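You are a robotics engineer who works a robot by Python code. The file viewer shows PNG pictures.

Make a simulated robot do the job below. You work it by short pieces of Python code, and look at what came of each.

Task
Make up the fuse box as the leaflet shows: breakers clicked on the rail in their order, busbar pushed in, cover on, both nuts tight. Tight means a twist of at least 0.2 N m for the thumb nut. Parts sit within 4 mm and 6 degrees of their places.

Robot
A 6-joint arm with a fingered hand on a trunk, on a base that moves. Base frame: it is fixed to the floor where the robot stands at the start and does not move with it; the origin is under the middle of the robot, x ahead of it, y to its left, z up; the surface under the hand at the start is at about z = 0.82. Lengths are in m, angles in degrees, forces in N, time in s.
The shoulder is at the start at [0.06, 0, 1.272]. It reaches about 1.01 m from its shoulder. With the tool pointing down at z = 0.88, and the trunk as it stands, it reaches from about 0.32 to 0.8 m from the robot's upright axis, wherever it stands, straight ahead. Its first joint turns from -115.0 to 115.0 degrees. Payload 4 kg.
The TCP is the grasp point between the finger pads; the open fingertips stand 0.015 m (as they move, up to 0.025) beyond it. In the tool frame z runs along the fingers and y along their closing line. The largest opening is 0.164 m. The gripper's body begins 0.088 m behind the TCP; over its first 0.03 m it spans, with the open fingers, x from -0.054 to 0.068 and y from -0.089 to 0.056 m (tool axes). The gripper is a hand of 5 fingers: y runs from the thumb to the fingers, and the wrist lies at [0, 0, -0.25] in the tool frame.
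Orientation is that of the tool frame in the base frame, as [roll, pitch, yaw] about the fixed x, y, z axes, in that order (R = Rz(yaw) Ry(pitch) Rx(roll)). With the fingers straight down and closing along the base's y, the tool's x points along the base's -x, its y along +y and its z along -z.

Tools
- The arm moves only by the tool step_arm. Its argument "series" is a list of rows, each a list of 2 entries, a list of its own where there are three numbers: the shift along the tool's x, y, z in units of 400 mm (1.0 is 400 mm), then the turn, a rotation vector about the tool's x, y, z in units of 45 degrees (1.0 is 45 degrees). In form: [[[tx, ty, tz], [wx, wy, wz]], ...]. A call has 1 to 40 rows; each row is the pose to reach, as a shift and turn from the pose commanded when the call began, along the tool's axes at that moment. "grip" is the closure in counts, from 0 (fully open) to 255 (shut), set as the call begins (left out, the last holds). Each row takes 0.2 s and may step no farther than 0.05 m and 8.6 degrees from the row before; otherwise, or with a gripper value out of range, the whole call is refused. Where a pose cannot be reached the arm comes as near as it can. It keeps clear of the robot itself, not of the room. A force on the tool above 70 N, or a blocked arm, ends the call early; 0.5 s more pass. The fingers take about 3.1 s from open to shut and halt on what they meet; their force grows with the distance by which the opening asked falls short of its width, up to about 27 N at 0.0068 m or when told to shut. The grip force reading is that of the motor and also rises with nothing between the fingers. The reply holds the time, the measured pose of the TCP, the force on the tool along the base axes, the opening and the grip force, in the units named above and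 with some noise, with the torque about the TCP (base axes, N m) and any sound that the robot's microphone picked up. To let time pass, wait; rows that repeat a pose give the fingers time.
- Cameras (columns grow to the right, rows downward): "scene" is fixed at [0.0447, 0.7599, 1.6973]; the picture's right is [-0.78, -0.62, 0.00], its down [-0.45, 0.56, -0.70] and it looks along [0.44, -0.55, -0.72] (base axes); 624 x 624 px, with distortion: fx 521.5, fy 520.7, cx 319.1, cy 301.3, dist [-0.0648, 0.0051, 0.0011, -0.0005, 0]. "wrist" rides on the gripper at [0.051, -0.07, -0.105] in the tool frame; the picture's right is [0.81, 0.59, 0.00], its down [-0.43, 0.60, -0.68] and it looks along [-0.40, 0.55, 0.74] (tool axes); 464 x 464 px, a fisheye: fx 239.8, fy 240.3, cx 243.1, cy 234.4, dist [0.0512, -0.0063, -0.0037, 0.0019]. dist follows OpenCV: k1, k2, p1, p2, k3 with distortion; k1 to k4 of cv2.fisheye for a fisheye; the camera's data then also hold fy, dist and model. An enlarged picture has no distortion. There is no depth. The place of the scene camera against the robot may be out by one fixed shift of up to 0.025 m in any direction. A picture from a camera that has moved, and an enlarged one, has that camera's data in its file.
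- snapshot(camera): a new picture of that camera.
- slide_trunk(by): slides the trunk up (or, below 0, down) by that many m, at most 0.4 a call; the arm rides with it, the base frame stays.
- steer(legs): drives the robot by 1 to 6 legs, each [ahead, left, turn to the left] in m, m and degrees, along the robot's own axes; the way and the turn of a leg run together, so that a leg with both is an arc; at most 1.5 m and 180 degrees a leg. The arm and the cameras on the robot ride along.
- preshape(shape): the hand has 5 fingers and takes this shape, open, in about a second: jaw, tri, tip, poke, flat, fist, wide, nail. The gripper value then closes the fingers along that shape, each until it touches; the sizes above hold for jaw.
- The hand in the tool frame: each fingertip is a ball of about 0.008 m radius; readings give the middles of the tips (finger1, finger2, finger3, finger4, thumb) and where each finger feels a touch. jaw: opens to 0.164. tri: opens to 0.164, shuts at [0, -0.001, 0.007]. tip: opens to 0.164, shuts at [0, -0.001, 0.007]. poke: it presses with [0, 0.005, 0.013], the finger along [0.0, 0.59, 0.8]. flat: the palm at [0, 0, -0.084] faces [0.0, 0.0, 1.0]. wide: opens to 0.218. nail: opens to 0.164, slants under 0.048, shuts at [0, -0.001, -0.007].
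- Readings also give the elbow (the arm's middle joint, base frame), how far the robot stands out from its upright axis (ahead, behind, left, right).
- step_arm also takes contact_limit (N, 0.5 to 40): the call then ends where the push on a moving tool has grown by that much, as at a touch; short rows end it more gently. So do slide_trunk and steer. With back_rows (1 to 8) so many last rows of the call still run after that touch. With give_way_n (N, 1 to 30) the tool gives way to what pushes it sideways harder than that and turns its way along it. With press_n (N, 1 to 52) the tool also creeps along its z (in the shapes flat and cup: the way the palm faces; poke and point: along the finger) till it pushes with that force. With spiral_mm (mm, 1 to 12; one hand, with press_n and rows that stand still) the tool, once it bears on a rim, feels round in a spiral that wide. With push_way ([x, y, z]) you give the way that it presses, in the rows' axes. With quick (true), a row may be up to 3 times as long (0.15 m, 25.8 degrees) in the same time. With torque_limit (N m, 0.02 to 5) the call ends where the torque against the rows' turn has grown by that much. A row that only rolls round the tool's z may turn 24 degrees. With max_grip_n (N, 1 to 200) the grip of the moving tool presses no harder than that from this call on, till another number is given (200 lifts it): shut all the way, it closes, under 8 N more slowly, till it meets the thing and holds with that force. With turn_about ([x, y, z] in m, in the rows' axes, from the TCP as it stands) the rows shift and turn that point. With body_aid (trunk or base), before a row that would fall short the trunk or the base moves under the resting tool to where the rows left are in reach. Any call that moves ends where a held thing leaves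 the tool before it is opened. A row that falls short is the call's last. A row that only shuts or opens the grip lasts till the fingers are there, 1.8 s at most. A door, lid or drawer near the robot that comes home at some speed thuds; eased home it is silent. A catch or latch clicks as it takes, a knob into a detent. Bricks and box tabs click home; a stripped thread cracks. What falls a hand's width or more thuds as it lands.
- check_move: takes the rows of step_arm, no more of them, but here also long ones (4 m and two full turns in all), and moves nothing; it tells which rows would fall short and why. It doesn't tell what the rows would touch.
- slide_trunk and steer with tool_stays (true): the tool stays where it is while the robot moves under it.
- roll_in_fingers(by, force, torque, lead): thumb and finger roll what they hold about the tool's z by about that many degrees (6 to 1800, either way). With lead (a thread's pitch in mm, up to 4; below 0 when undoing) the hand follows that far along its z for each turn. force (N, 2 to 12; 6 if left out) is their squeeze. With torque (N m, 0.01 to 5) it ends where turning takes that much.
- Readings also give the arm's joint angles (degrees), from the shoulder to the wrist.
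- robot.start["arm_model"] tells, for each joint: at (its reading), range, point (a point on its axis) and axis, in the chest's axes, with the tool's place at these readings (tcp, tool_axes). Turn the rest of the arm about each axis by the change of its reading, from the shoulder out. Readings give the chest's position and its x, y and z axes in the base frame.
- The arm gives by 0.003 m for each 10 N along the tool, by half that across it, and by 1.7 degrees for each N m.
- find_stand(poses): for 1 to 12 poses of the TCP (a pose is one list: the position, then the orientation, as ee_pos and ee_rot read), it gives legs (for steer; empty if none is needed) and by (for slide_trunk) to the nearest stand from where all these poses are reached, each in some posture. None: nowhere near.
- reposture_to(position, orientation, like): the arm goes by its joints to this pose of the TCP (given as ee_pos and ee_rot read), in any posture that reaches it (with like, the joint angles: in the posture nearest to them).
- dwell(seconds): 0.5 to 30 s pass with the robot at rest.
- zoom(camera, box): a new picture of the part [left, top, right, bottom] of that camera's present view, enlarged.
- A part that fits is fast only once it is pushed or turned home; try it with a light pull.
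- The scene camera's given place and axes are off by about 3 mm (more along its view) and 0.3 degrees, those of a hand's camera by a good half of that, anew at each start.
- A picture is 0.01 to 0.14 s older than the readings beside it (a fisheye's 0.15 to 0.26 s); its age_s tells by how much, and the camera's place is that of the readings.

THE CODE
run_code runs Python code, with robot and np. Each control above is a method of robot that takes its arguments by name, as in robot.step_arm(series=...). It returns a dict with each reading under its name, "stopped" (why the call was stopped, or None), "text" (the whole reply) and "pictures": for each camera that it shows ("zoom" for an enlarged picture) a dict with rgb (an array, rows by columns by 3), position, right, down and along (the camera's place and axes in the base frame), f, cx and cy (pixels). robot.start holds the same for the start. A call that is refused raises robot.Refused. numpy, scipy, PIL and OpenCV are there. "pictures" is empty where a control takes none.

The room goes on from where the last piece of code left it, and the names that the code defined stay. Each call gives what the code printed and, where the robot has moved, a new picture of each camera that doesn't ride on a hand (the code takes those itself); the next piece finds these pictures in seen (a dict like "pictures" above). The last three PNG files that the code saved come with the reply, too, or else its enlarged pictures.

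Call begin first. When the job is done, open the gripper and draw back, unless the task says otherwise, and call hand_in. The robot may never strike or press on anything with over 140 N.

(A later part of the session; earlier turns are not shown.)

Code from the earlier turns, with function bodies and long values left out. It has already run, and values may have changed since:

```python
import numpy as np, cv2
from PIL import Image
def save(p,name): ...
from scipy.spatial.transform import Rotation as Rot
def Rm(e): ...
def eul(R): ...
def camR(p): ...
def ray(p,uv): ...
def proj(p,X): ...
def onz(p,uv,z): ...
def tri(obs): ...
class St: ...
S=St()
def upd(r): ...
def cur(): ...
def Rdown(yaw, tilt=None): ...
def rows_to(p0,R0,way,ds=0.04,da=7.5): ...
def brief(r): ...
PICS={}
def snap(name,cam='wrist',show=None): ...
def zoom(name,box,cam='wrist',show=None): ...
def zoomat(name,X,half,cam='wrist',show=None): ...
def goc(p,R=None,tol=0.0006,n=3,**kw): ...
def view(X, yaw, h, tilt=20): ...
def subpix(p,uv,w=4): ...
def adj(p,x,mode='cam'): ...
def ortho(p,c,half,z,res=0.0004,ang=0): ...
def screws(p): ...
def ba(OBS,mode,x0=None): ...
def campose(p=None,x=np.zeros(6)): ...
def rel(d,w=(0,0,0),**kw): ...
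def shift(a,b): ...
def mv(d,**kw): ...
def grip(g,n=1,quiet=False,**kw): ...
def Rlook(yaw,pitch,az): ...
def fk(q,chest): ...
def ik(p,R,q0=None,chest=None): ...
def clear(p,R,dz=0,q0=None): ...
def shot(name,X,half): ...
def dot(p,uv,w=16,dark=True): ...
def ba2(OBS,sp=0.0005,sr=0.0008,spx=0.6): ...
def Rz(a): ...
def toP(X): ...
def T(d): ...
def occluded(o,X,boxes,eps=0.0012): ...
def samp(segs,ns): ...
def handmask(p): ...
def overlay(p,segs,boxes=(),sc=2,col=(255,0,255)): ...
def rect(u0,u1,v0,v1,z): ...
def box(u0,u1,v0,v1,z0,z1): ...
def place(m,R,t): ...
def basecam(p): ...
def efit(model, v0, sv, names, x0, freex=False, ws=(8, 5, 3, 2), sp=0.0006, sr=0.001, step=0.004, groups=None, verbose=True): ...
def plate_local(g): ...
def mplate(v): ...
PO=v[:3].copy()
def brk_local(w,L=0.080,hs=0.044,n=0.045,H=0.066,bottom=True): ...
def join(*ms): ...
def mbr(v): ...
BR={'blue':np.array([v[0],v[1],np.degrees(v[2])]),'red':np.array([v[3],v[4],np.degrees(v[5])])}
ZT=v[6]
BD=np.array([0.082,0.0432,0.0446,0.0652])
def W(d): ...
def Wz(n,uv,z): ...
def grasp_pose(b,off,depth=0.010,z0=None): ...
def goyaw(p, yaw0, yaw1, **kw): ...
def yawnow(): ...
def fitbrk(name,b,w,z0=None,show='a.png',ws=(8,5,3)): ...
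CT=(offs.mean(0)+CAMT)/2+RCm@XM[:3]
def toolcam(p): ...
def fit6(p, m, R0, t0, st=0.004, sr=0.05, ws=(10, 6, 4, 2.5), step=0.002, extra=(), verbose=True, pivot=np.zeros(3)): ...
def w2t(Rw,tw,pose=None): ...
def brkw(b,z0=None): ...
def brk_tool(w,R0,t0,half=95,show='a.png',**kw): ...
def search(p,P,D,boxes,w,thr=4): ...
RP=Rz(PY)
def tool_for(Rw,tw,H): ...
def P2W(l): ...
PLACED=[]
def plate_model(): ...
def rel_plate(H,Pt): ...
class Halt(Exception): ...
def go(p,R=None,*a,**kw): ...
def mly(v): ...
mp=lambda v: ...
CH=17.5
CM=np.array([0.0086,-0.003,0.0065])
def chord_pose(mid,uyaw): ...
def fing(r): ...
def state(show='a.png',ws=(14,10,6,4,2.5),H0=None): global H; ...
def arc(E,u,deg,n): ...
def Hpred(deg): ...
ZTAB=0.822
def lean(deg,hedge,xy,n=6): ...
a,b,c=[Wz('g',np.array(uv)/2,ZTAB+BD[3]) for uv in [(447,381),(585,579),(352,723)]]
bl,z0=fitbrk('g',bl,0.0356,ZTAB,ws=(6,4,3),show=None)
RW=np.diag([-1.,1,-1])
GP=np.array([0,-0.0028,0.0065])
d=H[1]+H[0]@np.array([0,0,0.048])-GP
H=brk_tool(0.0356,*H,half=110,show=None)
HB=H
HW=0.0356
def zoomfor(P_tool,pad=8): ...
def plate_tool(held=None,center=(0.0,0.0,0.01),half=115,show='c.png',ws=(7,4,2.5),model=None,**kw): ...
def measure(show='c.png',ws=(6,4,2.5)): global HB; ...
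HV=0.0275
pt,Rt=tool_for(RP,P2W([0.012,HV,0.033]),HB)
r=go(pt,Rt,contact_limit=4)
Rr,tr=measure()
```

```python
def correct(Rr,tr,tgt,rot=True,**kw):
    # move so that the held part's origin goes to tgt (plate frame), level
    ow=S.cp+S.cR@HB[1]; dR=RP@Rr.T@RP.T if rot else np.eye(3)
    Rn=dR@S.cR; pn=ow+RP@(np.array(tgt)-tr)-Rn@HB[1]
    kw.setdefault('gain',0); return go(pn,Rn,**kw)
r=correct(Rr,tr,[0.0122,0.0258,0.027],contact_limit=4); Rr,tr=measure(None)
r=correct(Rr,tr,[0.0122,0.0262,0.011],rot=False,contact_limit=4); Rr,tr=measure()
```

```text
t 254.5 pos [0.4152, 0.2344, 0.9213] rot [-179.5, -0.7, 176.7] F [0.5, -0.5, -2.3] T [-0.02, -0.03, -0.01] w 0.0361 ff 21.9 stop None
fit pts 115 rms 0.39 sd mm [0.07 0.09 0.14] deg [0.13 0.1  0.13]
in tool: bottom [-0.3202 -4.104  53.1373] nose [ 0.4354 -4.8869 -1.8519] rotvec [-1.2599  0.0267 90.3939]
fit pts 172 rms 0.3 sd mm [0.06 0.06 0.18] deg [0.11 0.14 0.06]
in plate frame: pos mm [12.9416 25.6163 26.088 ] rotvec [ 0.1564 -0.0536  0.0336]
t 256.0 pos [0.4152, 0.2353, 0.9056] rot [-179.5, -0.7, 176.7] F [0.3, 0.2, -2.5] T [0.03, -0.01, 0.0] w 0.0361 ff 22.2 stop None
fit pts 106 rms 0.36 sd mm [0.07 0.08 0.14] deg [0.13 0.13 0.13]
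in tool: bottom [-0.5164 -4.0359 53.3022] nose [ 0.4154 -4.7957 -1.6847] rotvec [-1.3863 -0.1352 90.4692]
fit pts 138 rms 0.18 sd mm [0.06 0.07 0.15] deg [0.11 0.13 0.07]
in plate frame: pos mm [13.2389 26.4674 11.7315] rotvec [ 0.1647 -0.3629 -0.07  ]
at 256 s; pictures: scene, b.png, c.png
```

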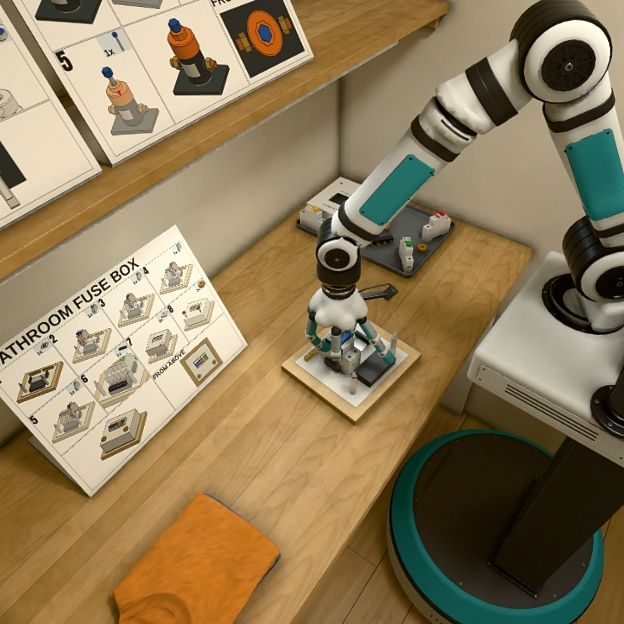

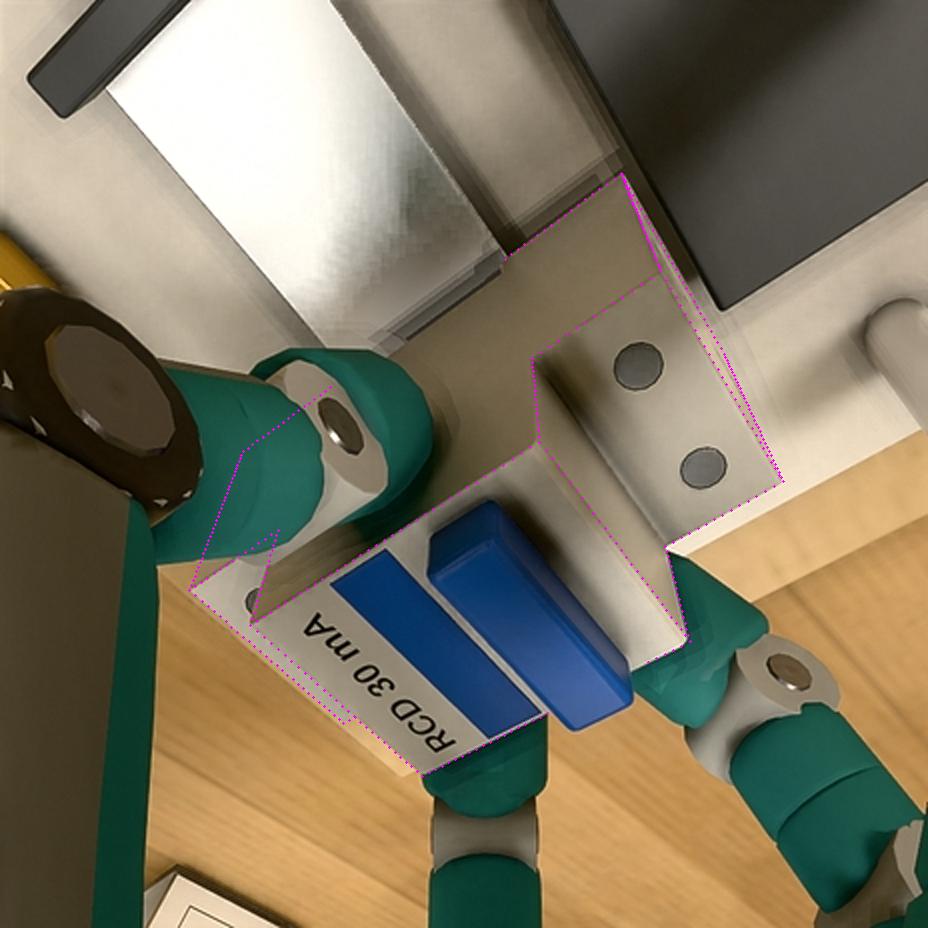

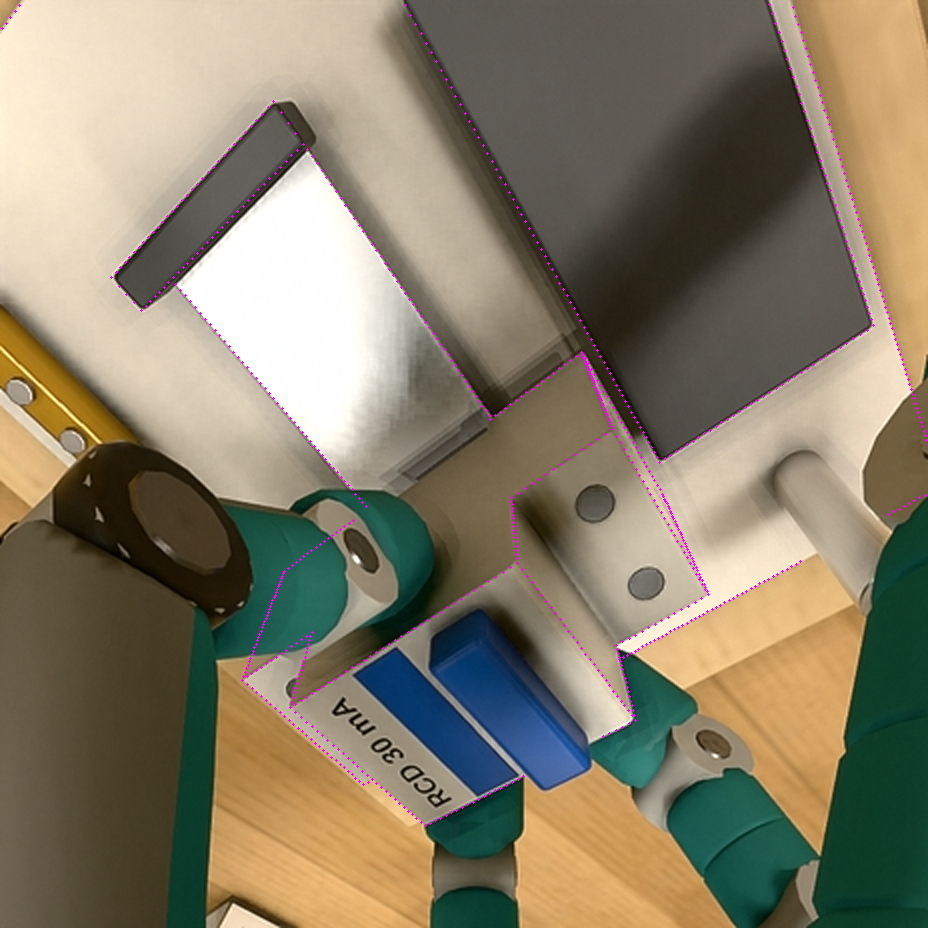

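```python
r=correct(Rr,tr,[0.0120,0.0274,0.0100],rot=False,contact_limit=4); Rr,tr=measure(None)
r=correct(Rr,tr,[0.0121,0.0275,0.000],rot=False,contact_limit=4,ds=0.002); print(r['text']); Rr,tr=measure()
```

```text
t 257.2 pos [0.4145, 0.2359, 0.9044] rot [-179.5, -0.7, 176.7] F [0.4, 0.1, -1.3] T [0.0, 0.01, 0.06] w 0.0361 ff 22.4 stop None
fit pts 110 rms 0.38 sd mm [0.07 0.09 0.14] deg [0.13 0.12 0.14]
in tool: bottom [-0.4378 -4.0923 53.2818] nose [ 0.3915 -4.8121 -1.7072] rotvec [-1.2694 -0.0841 90.5035]
fit pts 134 rms 0.19 sd mm [0.06 0.07 0.15] deg [0.12 0.14 0.07]
in plate frame: pos mm [12.0035 27.1943 10.3752] rotvec [ 0.1267 -0.2661 -0.1073]
t 259.2 pos [0.4138, 0.2353, 0.8972] rot [-179.4, -0.7, 176.7] F [-0.1, 1.3, 0.7] T [0.01, 0.01, 0.02] w 0.0361 ff 22.1 stop None
clock: 259.2
ee_pos: [0.4138, 0.2353, 0.8972]
ee_rot: [-179.4, -0.7, 176.7]
ft_force: [-0.1, 1.3, 0.7]
ft_torque: [0.01, 0.01, 0.02]
gripper_width: 0.0361
finger_force: 22.1
shape: tri
fingertips: [[0.0992, -0.0323, 0.0], [0.0145, 0.0184, 0.006], [-0.014, 0.0184, 0.0063], [-0.0982, -0.0326, 0.0006], [-0.0005, -0.027, 0.0063]]
touch: [-, [0.0147, 0.0133, 0.0059], [-0.0144, 0.0128, 0.0062], -, [0.0007, -0.0221, 0.005]]
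joint angles: [-33.5, 24.0, 0.0, 124.0, 0.0, 32.8, -53.2]
elbow: [0.209, 0.0982, 1.4724]
joints allow a turn about the tool's z of: [220.0, -120.0]
trunk travel left (down, up): [-0.692, 0.298]
robot x, y, heading: [0.0002, -0.0021, 0.1]
stands out: [0.523, 0.308, 0.308, 0.308]
chest position: [0.0011, 0.0021, 1.1648]
chest axes: [[1.0, 0.0, -0.001], [0.0, 1.0, -0.0018], [0.001, 0.0018, 1.0]]
fit pts 123 rms 0.42 sd mm [0.07 0.08 0.15] deg [0.14 0.11 0.13]
in tool: bottom [-0.419  -4.0479 53.0805] nose [ 0.4614 -4.705  -1.9086] rotvec [-1.2604 -0.1775 90.4844]
fit pts 119 rms 0.2 sd mm [0.06 0.06 0.14] deg [0.12 0.14 0.07]
in plate frame: pos mm [11.8259 26.8067  2.8004] rotvec [ 0.0033 -0.3416 -0.1154]
at 260 s; pictures: scene, b.png, c.png
```

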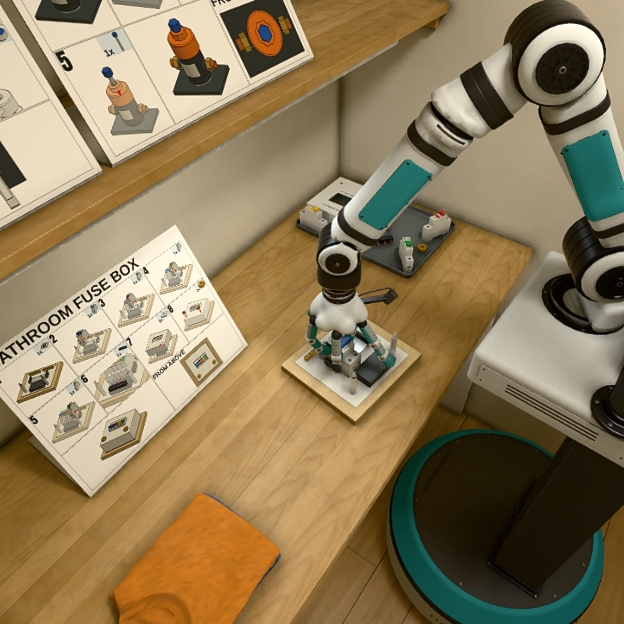

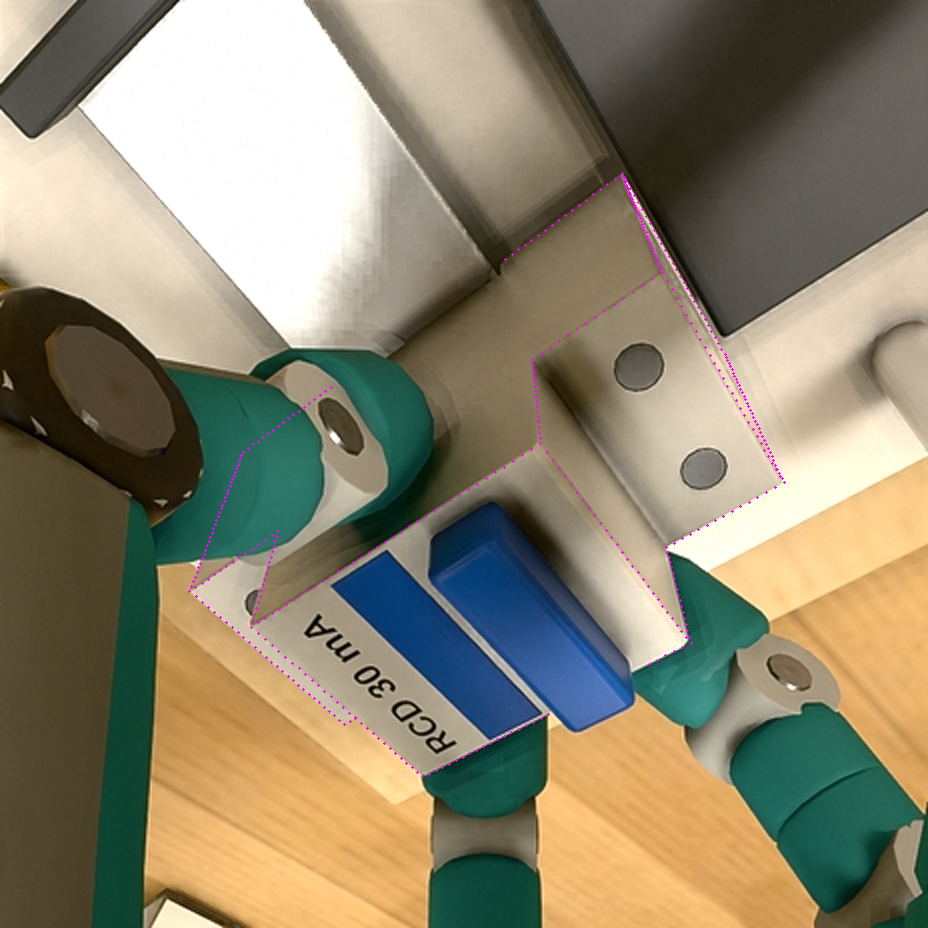

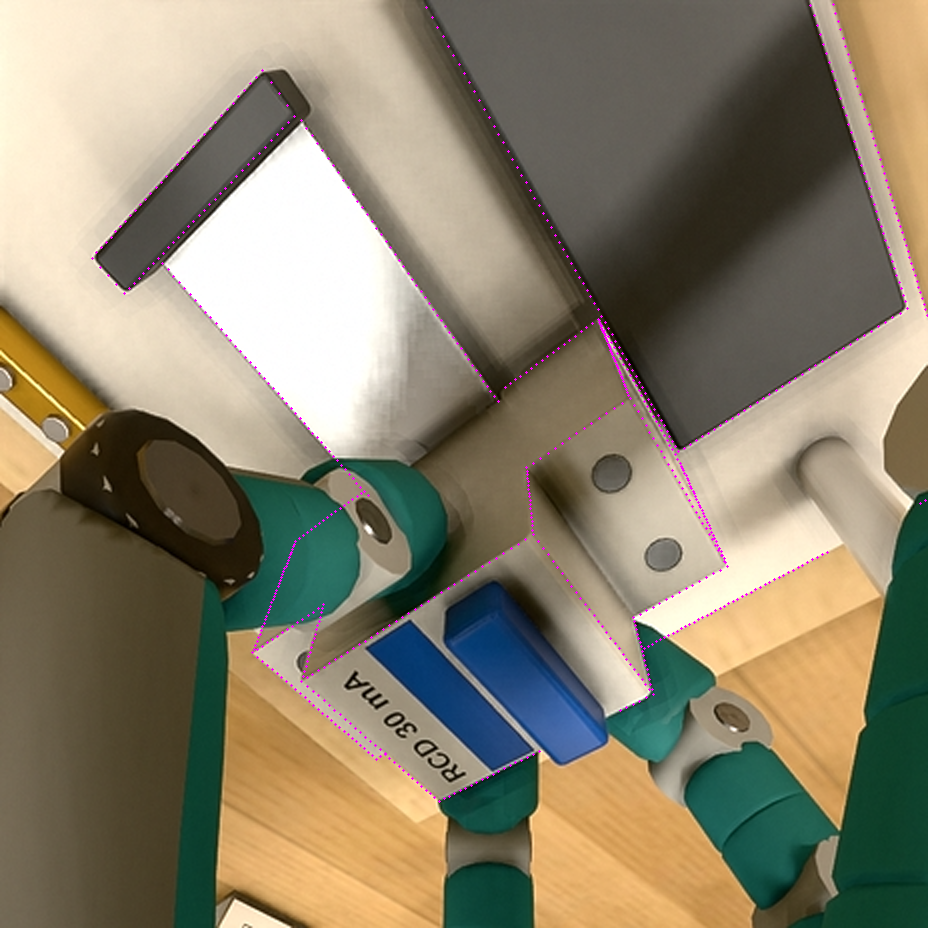

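```python
def extra(r):
    return [l for l in r['text'].split('\n') if any(k in l.lower() for k in('sound','click','heard','thud','crack','microphone'))]
r=mv(RP@[0,0.0012,0.0006],hold=2); Rr,tr=measure(None)
for i in range(8):
    r=mv([0,0,-0.001],hold=2,quiet=True); print(i,r['ee_pos'],r.get('mean force'),r['stopped'],extra(r))
    if extra(r) or r['mean force'][2]>22: break
Rr,tr=measure()
```

```text
t 260.5 pos [0.4133, 0.236, 0.8956] rot [-179.4, -0.7, 176.7] F [0.9, -0.6, -0.5] T [-0.07, 0.01, -0.04] w 0.0362 ff 21.8 stop None
fit pts 113 rms 0.39 sd mm [0.07 0.08 0.15] deg [0.13 0.13 0.13]
in tool: bottom [-0.6826 -4.3694 52.929 ] nose [ 0.2951 -4.8741 -2.06  ] rotvec [-1.2171 -0.3806 90.6616]
fit pts 115 rms 0.22 sd mm [0.06 0.06 0.15] deg [0.12 0.15 0.08]
in plate frame: pos mm [11.7396 27.3145  2.738 ] rotvec [-0.1788 -0.4398 -0.2408]
0 [0.4135, 0.2365, 0.8952] [-0.27, -0.75, 2.57] None []
1 [0.414, 0.2366, 0.8966] [-0.1, -2.74, 5.26] None ['heard: snap']
fit pts 128 rms 0.39 sd mm [0.06 0.08 0.14] deg [0.12 0.11 0.12]
in tool: bottom [-0.5735 -4.7076 52.3666] nose [ 0.2783 -5.2166 -2.6244] rotvec [-1.1175 -0.2732 90.7991]
fit pts 119 rms 0.22 sd mm [0.06 0.06 0.14] deg [0.12 0.14 0.08]
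in plate frame: pos mm [12.0163 27.1969  2.9335] rotvec [-0.2064 -0.3565 -0.3869]
at 263 s; pictures: scene, b.png, c.png
```

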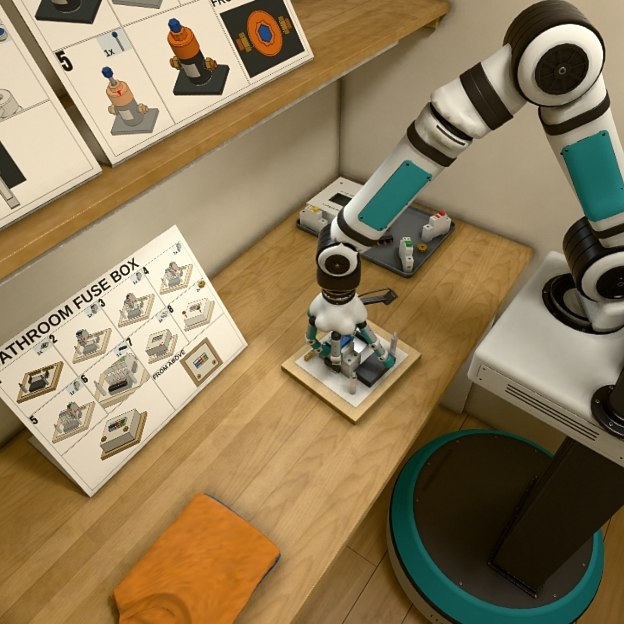

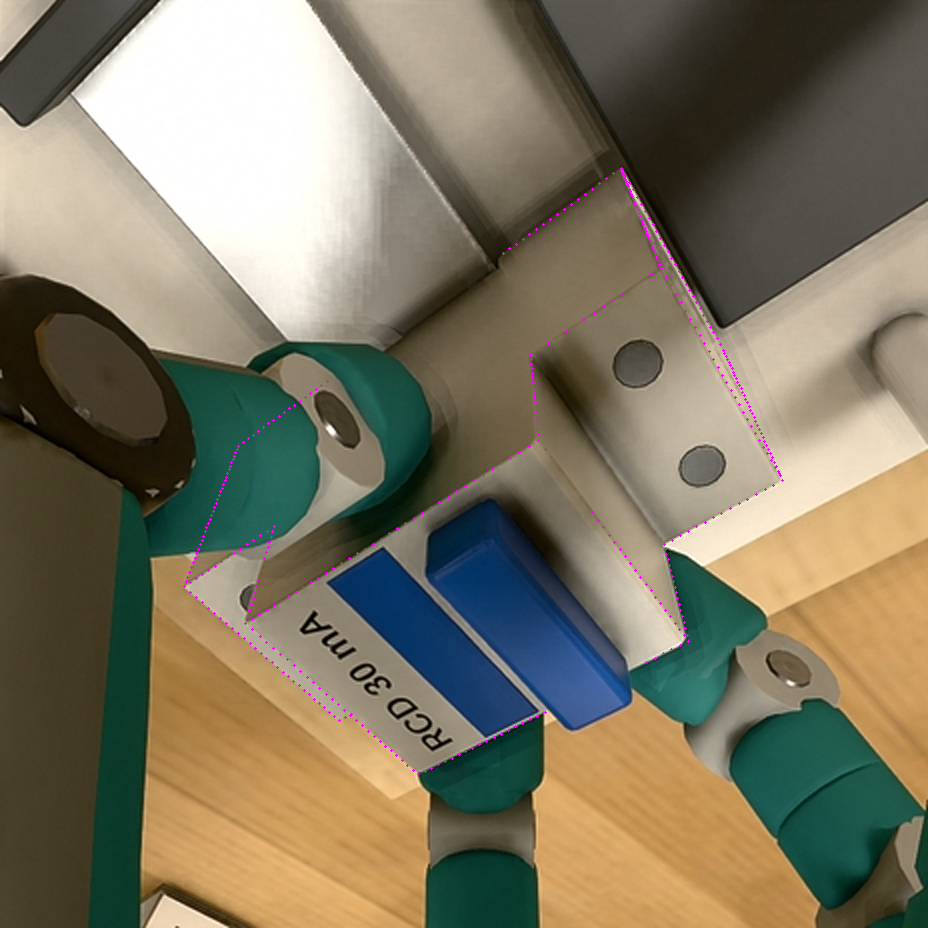

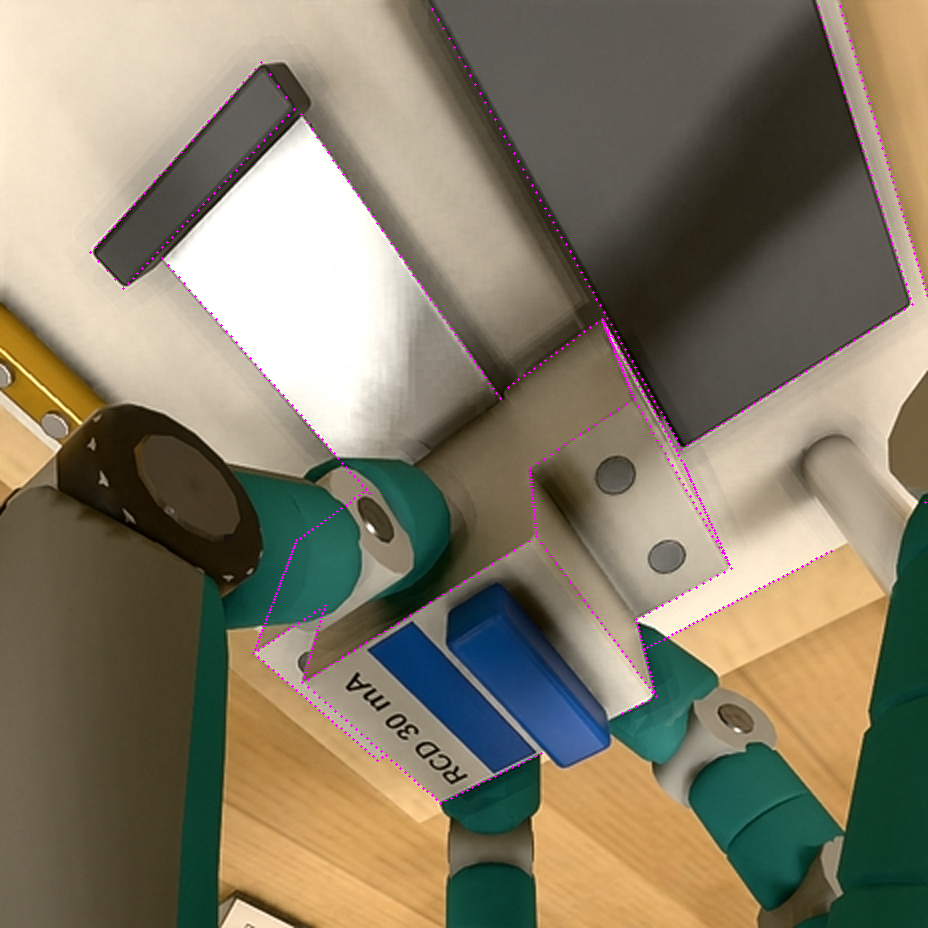

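```python
def pulltest(n=6,lim=-6):
    up=0
    for i in range(n):
        r=mv([0,0,0.001],hold=2,quiet=True); up+=0.001; print('pull',i,r.get('mean force'),r['stopped'],extra(r))
        if r['mean force'][2]<lim: break
    return up
up=pulltest(7); Rr,tr=measure(None)
mv([0,0,-0.0018],quiet=True)
r=grip(160,2,max_grip_n=200); print(extra(r))
mv([0,0,0.07],ds=0.02)
PLACED.append((0.0356,np.eye(3),np.array([0.012,0.027,0.0027])))
Pt=plate_tool(center=(0.01,0,0.02),half=90)
```

```text
pull 0 [-0.41, -2.53, 5.1] None []
pull 1 [-0.07, -1.95, 2.96] None []
pull 2 [1.56, -2.9, 0.63] None []
pull 3 [0.4, -2.0, -2.35] None []
pull 4 [0.64, -1.47, -5.51] None []
pull 5 [0.0, -2.14, -6.0] None []
pull 6 [1.67, -3.3, -8.52] None []
fit pts 113 rms 0.4 sd mm [0.07 0.08 0.15] deg [0.13 0.11 0.14]
in tool: bottom [-0.6923 -4.7816 53.2856] nose [ 0.254  -5.2587 -1.7042] rotvec [-1.1691 -0.3772 90.7255]
fit pts 120 rms 0.23 sd mm [0.06 0.07 0.15] deg [0.12 0.14 0.07]
in plate frame: pos mm [12.0203 27.2313  3.0151] rotvec [-0.1831 -0.3916 -0.4122]
t 271.1 pos [0.4123, 0.2367, 0.8972] rot [-179.5, -0.7, 176.7] F [0.3, 0.0, 0.4] T [-0.01, 0.01, 0.0] w 0.0629 ff 0.2 stop None
[]
t 272.4 pos [0.4116, 0.2386, 0.9688] rot [-179.5, -0.7, 176.7] F [0.7, 0.1, 0.7] T [0.02, 0.0, 0.0] w 0.0617 ff 0.0 stop None
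fit pts 290 rms 0.35 sd mm [0.04 0.06 0.11] deg [0.08 0.08 0.05]
at 272 s; pictures: scene, c.png
```

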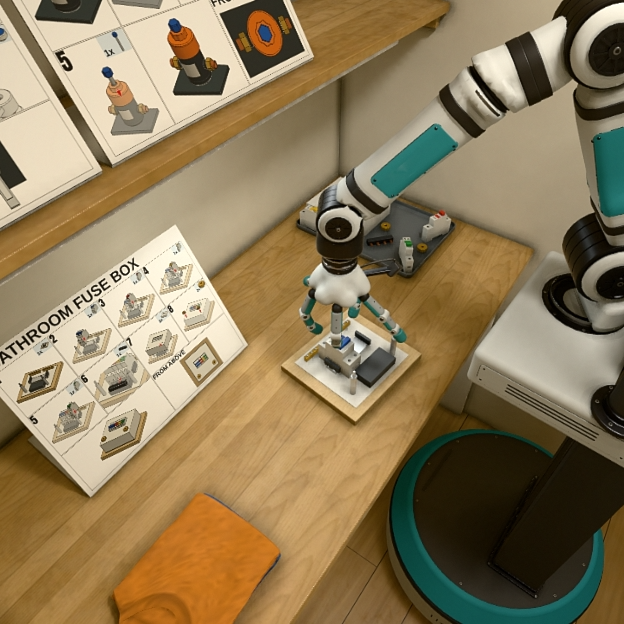

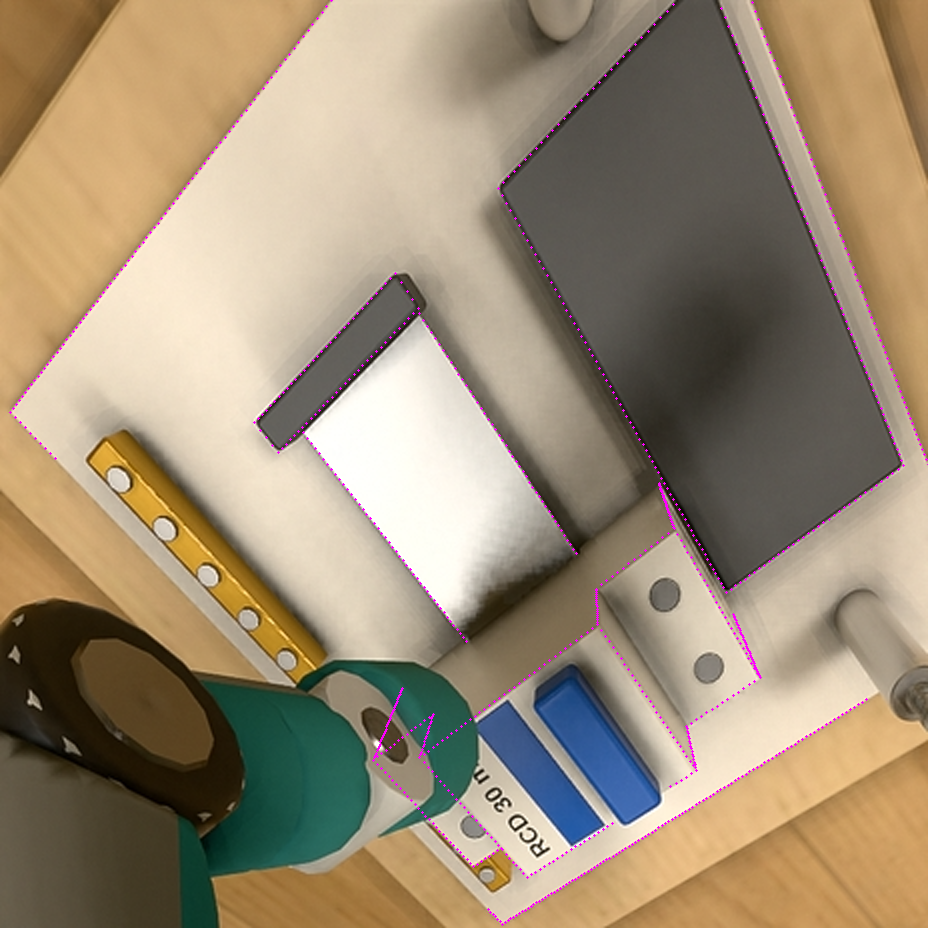

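```python
for n,uv in [('t2',(3,322)),('t2',(460,384)),('t4',(50,285)),('t4',(460,333)),('t3',(115,460)),('t3',(460,205)),('t1',(195,460))]:
    print(n,Wz(n,uv,ZTAB))
b=BR['red']; pg,Rg=chord_pose([b[0],b[1],ZT+0.056],b[2])
for tip in [[0.112,-0.037,-0.011],[-0.112,-0.037,-0.011],[0,-0.042,0.007],[0,-0.065,-0.04],CT]: print(pg+Rg@np.array(tip))
save(PICS['t2'],'a.png'); save(PICS['tf4'],'b.png')
```

```text
t2 [ 0.4309 -0.3873  0.822 ]
t2 [ 0.6674 -0.373   0.822 ]
t4 [ 0.4187 -0.3889  0.822 ]
t4 [ 0.6442 -0.3733  0.822 ]
t3 [ 0.3709 -0.3921  0.822 ]
t3 [ 0.5963 -0.3758  0.822 ]
t1 [ 0.6412 -0.3958  0.822 ]
[ 0.3742 -0.2431  0.9011]
[ 0.5548 -0.3756  0.9011]
[ 0.4615 -0.3134  0.8831]
[ 0.4479 -0.3319  0.9301]
[ 0.4059 -0.3054  0.995 ]
at 272 s; pictures: a.png, b.png
```

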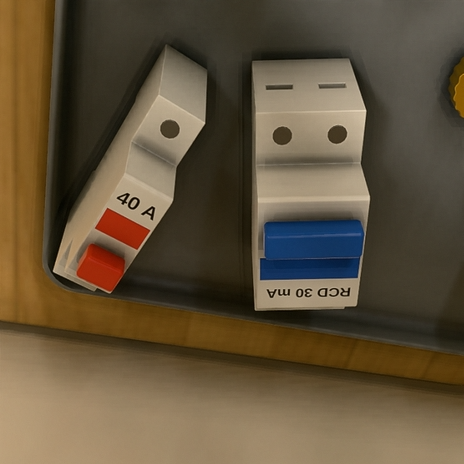

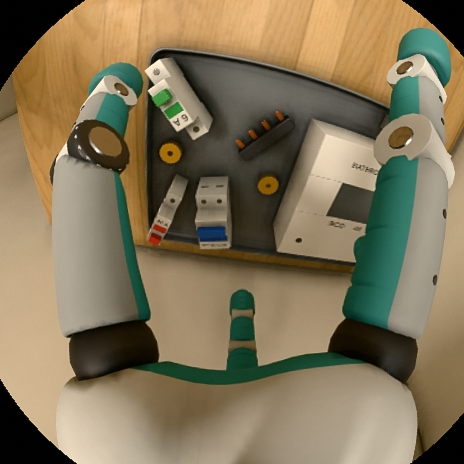

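```python
def chordH(side):
    # breaker axes in tool axes and chord midpoint. side: 'FR' thumb front, third finger right; 'BR' thumb back, third finger right; 'FL','BL'
    yaw={'FR':-90-CH,'BR':90+CH,'FL':-90+CH,'BL':90-CH}[side]; sx={'FR':1,'BR':-1,'FL':-1,'BL':1}[side]
    return yaw,np.array([sx*CM[0],CM[1],CM[2]])
def aim_tool(H,Rdes,pb,pt):
    # rotation and shift (base frame) that bring breaker point pb to tool point pt with breaker axes Rdes (yaw only)
    Rw=S.cR@H[0]; X=S.cp+S.cR@(H[1]+H[0]@pb); e=Rot.from_matrix(Rw@(S.cR@Rdes).T).as_rotvec()[2]
    Rn=Rz(np.degrees(e))@S.cR; return X-Rn@pt,Rn
WN=0.0176; PB=np.array([0,0,0.0555])
yw,cm=chordH('BR'); b=BR['red']; Rg=Rdown(b[2]+yw); pg=np.array([b[0],b[1],ZT])+PB-Rg@cm; Rdes=Rg.T@Rz(b[2])
go([0.42,0.1,0.99],quiet=True)
goyaw([0.47,-0.2,0.99],yawnow(),b[2]+yw-360,grip=163)
go(pg+[0,0,0.07],Rg); go(pg+[0,0,0.035],Rg); r=upd(robot.dwell(seconds=0.5)); fing(r)
H=brk_tool(WN,*w2t(*brkw(b)),half=100,show='a.png',sr=0.01)
pn,Rn=aim_tool(H,Rdes,PB,cm); print(pn,pg)
```

```text
t 279.4 pos [0.4702, -0.2014, 0.9907] rot [-179.8, -0.1, -1.5] F [-0.7, 0.2, -0.6] T [-0.01, -0.01, 0.0] w 0.06 ff 0.0 stop None
t 281.2 pos [0.4831, -0.2799, 0.9599] rot [-179.8, -0.1, -1.4] F [1.1, 0.2, -0.2] T [0.0, 0.0, -0.03] w 0.06 ff 0.1 stop None
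t 281.9 pos [0.4838, -0.2791, 0.9232] rot [179.9, -0.2, -1.4] F [-0.1, -0.2, 0.6] T [0.0, 0.0, -0.04] w 0.06 ff 0.1 stop None
  w 0.06 ff 0.0 tips [[112, -37, -11], [22, 30, 5], [-22, 31, 6], [-112, -36, -10], [0, -37, 6]] touch [] F [0.06, -0.08, -0.03]
fit pts 136 rms 0.25 sd mm [0.12 0.11 0.36] deg [0.16 0.13 0.1 ]
in tool: bottom [-7.6738 -2.4707 96.2359] nose [-7.4224 -2.6878 41.2369] rotvec [   0.3223   -0.3779 -162.571 ]
[ 0.4867 -0.2801  0.89  ] [ 0.4862 -0.28    0.8896]
at 282 s; pictures: scene, a.png
```

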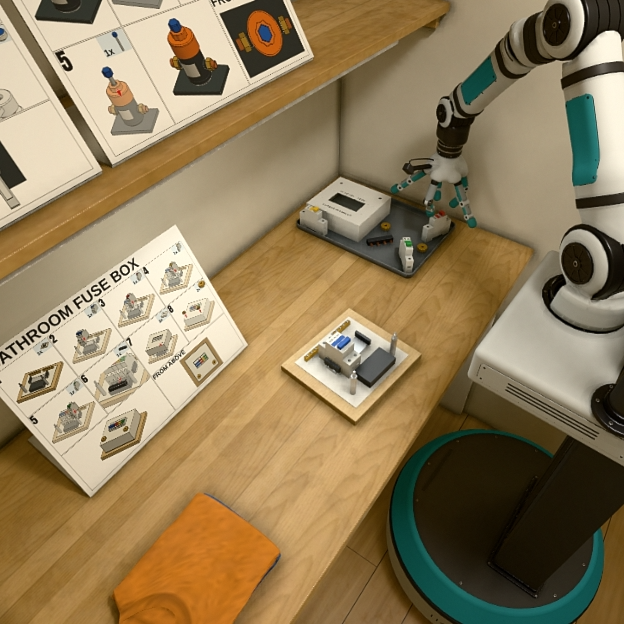

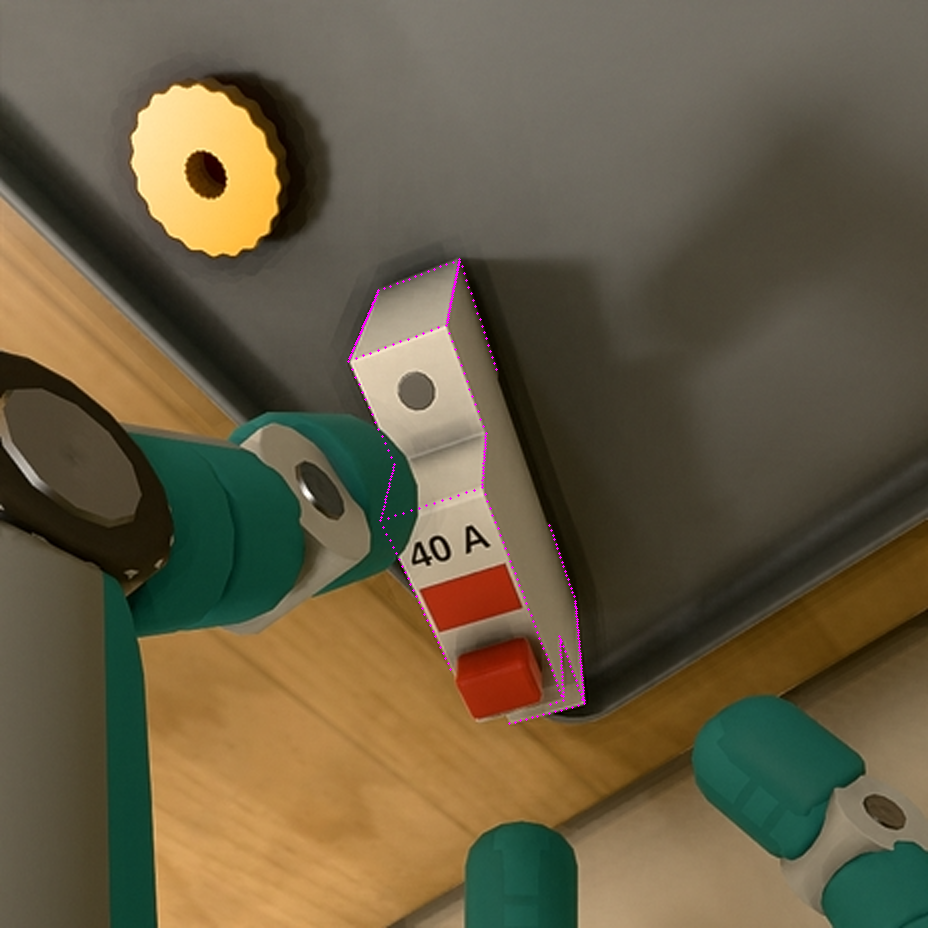

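```python
def servo_grasp(w,H,Rdes,pb,pt,n=4,tol=0.0006,half=100,show='a.png'):
    for i in range(n):
        pn,Rn=aim_tool(H,Rdes,pb,pt); e=pn-S.cp; print('err mm',e*1000)
        if np.linalg.norm(e[:2])<tol and abs(e[2])<0.001: break
        Hw=(S.cR@H[0],S.cp+S.cR@H[1])
        r=go(pn if np.linalg.norm(e)>0.004 else S.cp+e*0.8,Rn,gain=0,contact_limit=2.5,quiet=True)
        if r['stopped']: brief(r); raise Halt(r['stopped'])
        upd(robot.dwell(seconds=0.5))
        H=brk_tool(w,*w2t(*Hw),half=half,show=show,sr=0.004,ws=(8,5,3,2))
    return H
H=servo_grasp(WN,H,Rdes,PB,cm,n=5); print((aim_tool(H,Rdes,PB,cm)[0]-S.cp)*1000)
```

```text
err mm [  1.212   -0.3449 -34.2355]
fit pts 122 rms 0.24 sd mm [0.14 0.14 0.34] deg [0.13 0.12 0.08]
in tool: bottom [-10.3035  -2.6051  63.8071] nose [-10.1728  -2.9038   8.808 ] rotvec [   0.124    -0.4707 -162.2335]
err mm [-1.5862 -0.1005 -1.8096]
fit pts 126 rms 0.28 sd mm [0.15 0.14 0.33] deg [0.13 0.12 0.08]
in tool: bottom [-9.2809 -2.8904 61.9079] nose [-9.2149 -3.1982  6.9088] rotvec [   0.0282   -0.4701 -162.6602]
err mm [-0.6     0.2408  0.0905]
fit pts 126 rms 0.25 sd mm [0.15 0.14 0.35] deg [0.13 0.12 0.08]
in tool: bottom [-9.3018 -2.8146 61.9837] nose [-9.2627 -3.0847  6.9844] rotvec [  -0.0032   -0.4083 -162.6425]
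err mm [-0.6523  0.1238  0.0148]
fit pts 124 rms 0.23 sd mm [0.13 0.13 0.31] deg [0.14 0.12 0.08]
in tool: bottom [-8.3463 -2.935  62.2596] nose [-8.3255 -3.1983  7.2602] rotvec [  -0.0302   -0.3929 -162.1866]
err mm [ 0.2616  0.1482 -0.2601]
[ 0.2616  0.1482 -0.2601]
at 288 s; pictures: scene, a.png
```

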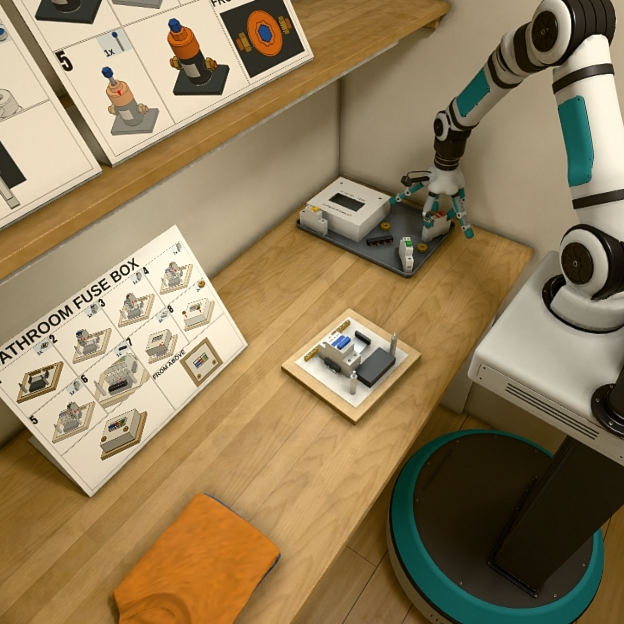

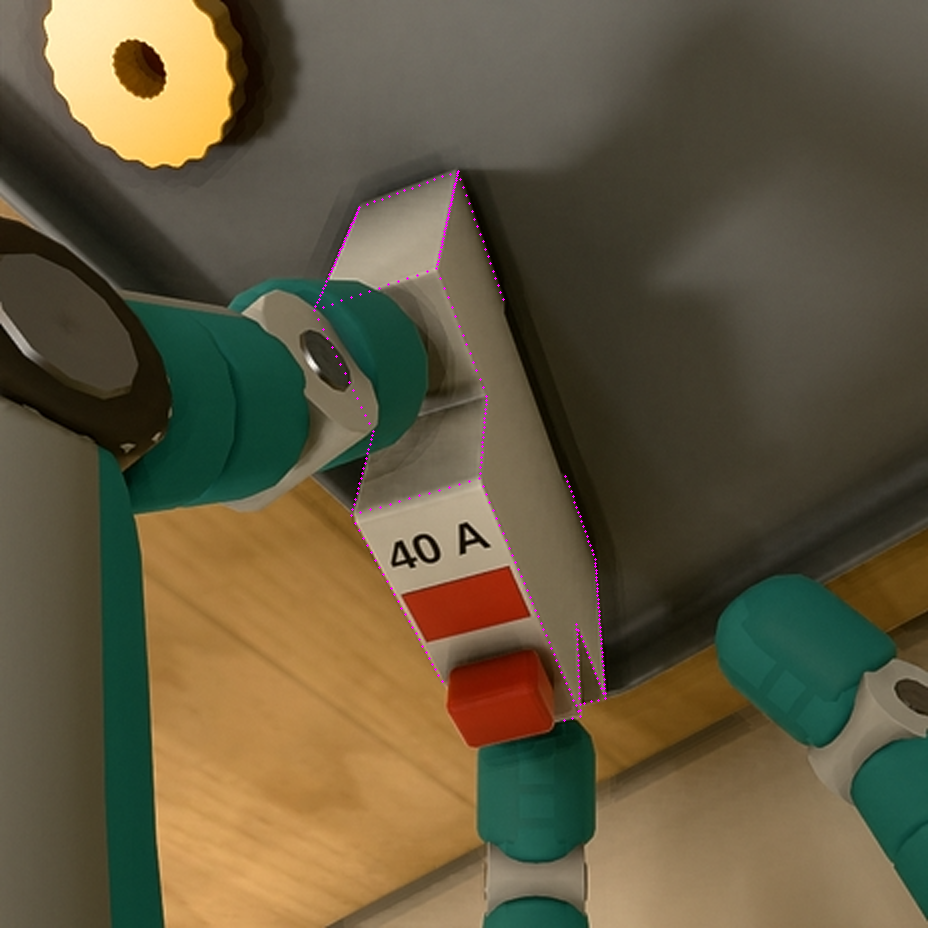

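```python
def inhand(w,cm,show='a.png',ws=(8,5,3,2)):
    global H
    H=brk_tool(w,*H,half=100,show=show,sr=0.03,ws=ws); Rw=S.cR@H[0]
    print('  pinch in breaker',(H[0].T@(cm-H[1])*1000).round(1),'roll/pitch',eul(Rw)[:2].round(1))
r=grip(255,5,True,max_grip_n=5); fing(r)
r=upd(robot.dwell(seconds=3)); fing(r); inhand(WN,cm,None)
r=grip(255,3,True,max_grip_n=12); r=upd(robot.dwell(seconds=3)); fing(r); inhand(WN,cm)
```

```text
w 0.0375 ff 0.0 tips [[112, -37, -11], [8, 11, 7], [-18, 26, 7], [-112, -36, -10], [0, -32, 7]] touch [None, None, [-16, 17, 7], None, None] F [-0.01, -0.34, 0.13]
  w 0.0341 ff 3.0 tips [[100, -32, -1], [5, 6, 6], [-17, 24, 7], [-101, -33, -1], [0, -31, 6]] touch [None, [-2, 3, 6], [-16, 17, 7], None, [-3, -25, 7]] F [0.15, -0.06, 0.16]
fit pts 112 rms 0.22 sd mm [0.19 0.14 0.48] deg [0.18 0.15 0.15]
in tool: bottom [-8.9502 -3.3776 62.5933] nose [-9.9243 -3.1563  7.6023] rotvec [  -1.3806    0.5552 -161.7752]
  pinch in breaker [ 0.3 -1.3 56.1] roll/pitch [-1.  -0.5]
  w 0.0339 ff 8.4 tips [[89, -29, 5], [4, 5, 7], [-15, 25, 6], [-90, -29, 5], [0, -30, 6]] touch [None, [-2, 3, 6], [-15, 19, 5], None, [-2, -24, 6]] F [-0.09, -0.15, -0.08]
fit pts 100 rms 0.2 sd mm [0.21 0.14 0.49] deg [0.19 0.15 0.17]
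in tool: bottom [-9.3966 -3.685  62.5604] nose [-9.9983 -2.6228  7.574 ] rotvec [  -0.6419    1.7053 -162.1788]
  pinch in breaker [ 0.8 -1.2 56.1] roll/pitch [-0.3 -1.2]
at 297 s; pictures: scene, a.png
```

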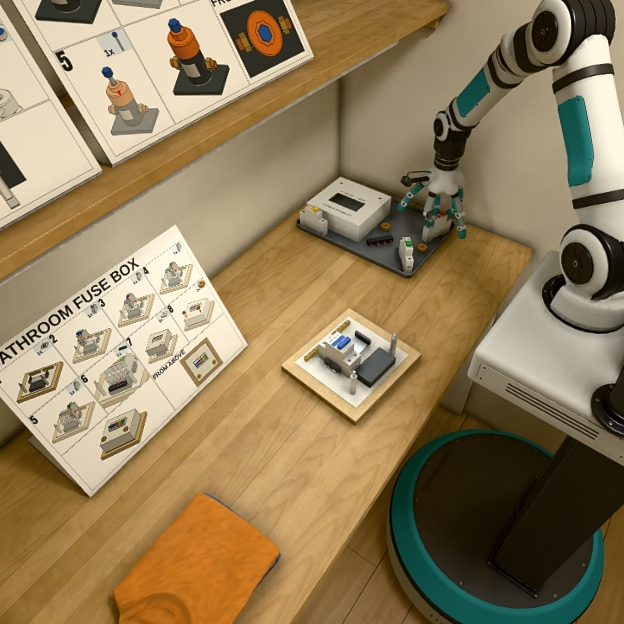

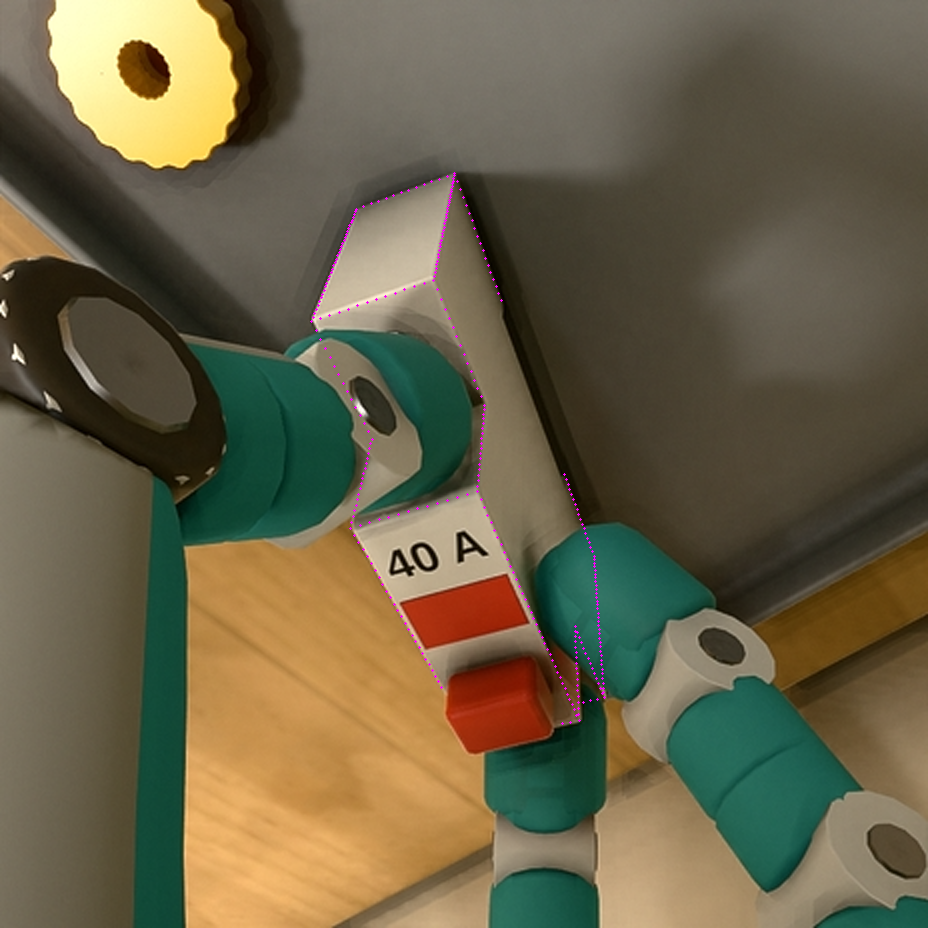

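```python
r=mv([0,0,0.004],ds=0.002); 
for i in range(3):
    r=upd(robot.dwell(seconds=5)); fing(r); inhand(WN,cm,'a.png' if i==2 else None,ws=(5,3,2))
```

```text
t 297.5 pos [0.4858, -0.2819, 0.8913] rot [180.0, 0.0, -0.9] F [0.1, -0.2, -1.3] T [-0.02, -0.01, -0.01] w 0.0338 ff 8.2 stop None
  w 0.0338 ff 9.2 tips [[89, -29, 5], [4, 5, 7], [-17, 24, 7], [-90, -29, 5], [0, -30, 6]] touch [None, [-2, 3, 6], [-15, 20, 7], None, [-2, -24, 6]] F [0.02, 0.04, -1.0]
fit pts 99 rms 0.23 sd mm [0.21 0.14 0.52] deg [0.18 0.15 0.15]
in tool: bottom [-9.8294 -4.2382 62.6347] nose [-10.2089  -2.752    7.6561] rotvec [  -0.2039    2.2739 -161.5847]
  pinch in breaker [ 0.8 -1.4 56.1] roll/pitch [ 0.  -1.6]
  w 0.0339 ff 8.2 tips [[89, -29, 5], [4, 5, 7], [-17, 24, 7], [-90, -29, 5], [0, -30, 6]] touch [None, [-2, 3, 6], [-15, 19, 7], None, [-2, -23, 7]] F [0.07, 0.01, -0.97]
fit pts 105 rms 0.21 sd mm [0.2  0.13 0.49] deg [0.17 0.14 0.16]
in tool: bottom [-9.7829 -4.2352 62.4552] nose [-10.0749  -2.7063   7.4772] rotvec [  -0.0701    2.3184 -161.8296]
  pinch in breaker [ 0.8 -1.3 56. ] roll/pitch [ 0.1 -1.6]
  w 0.0339 ff 8.3 tips [[89, -29, 5], [4, 5, 7], [-17, 24, 7], [-90, -29, 5], [0, -30, 6]] touch [None, [-2, 4, 6], [-15, 19, 7], None, [-2, -24, 6]] F [-0.08, -0.02, -0.93]
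fit pts 102 rms 0.2 sd mm [0.2  0.14 0.51] deg [0.18 0.14 0.16]
in tool: bottom [-9.7938 -4.2153 62.5203] nose [-10.0871  -2.7087   7.5417] rotvec [  -0.0779    2.2861 -161.8517]
  pinch in breaker [ 0.8 -1.3 56. ] roll/pitch [ 0.1 -1.6]
at 313 s; pictures: scene, a.png
```

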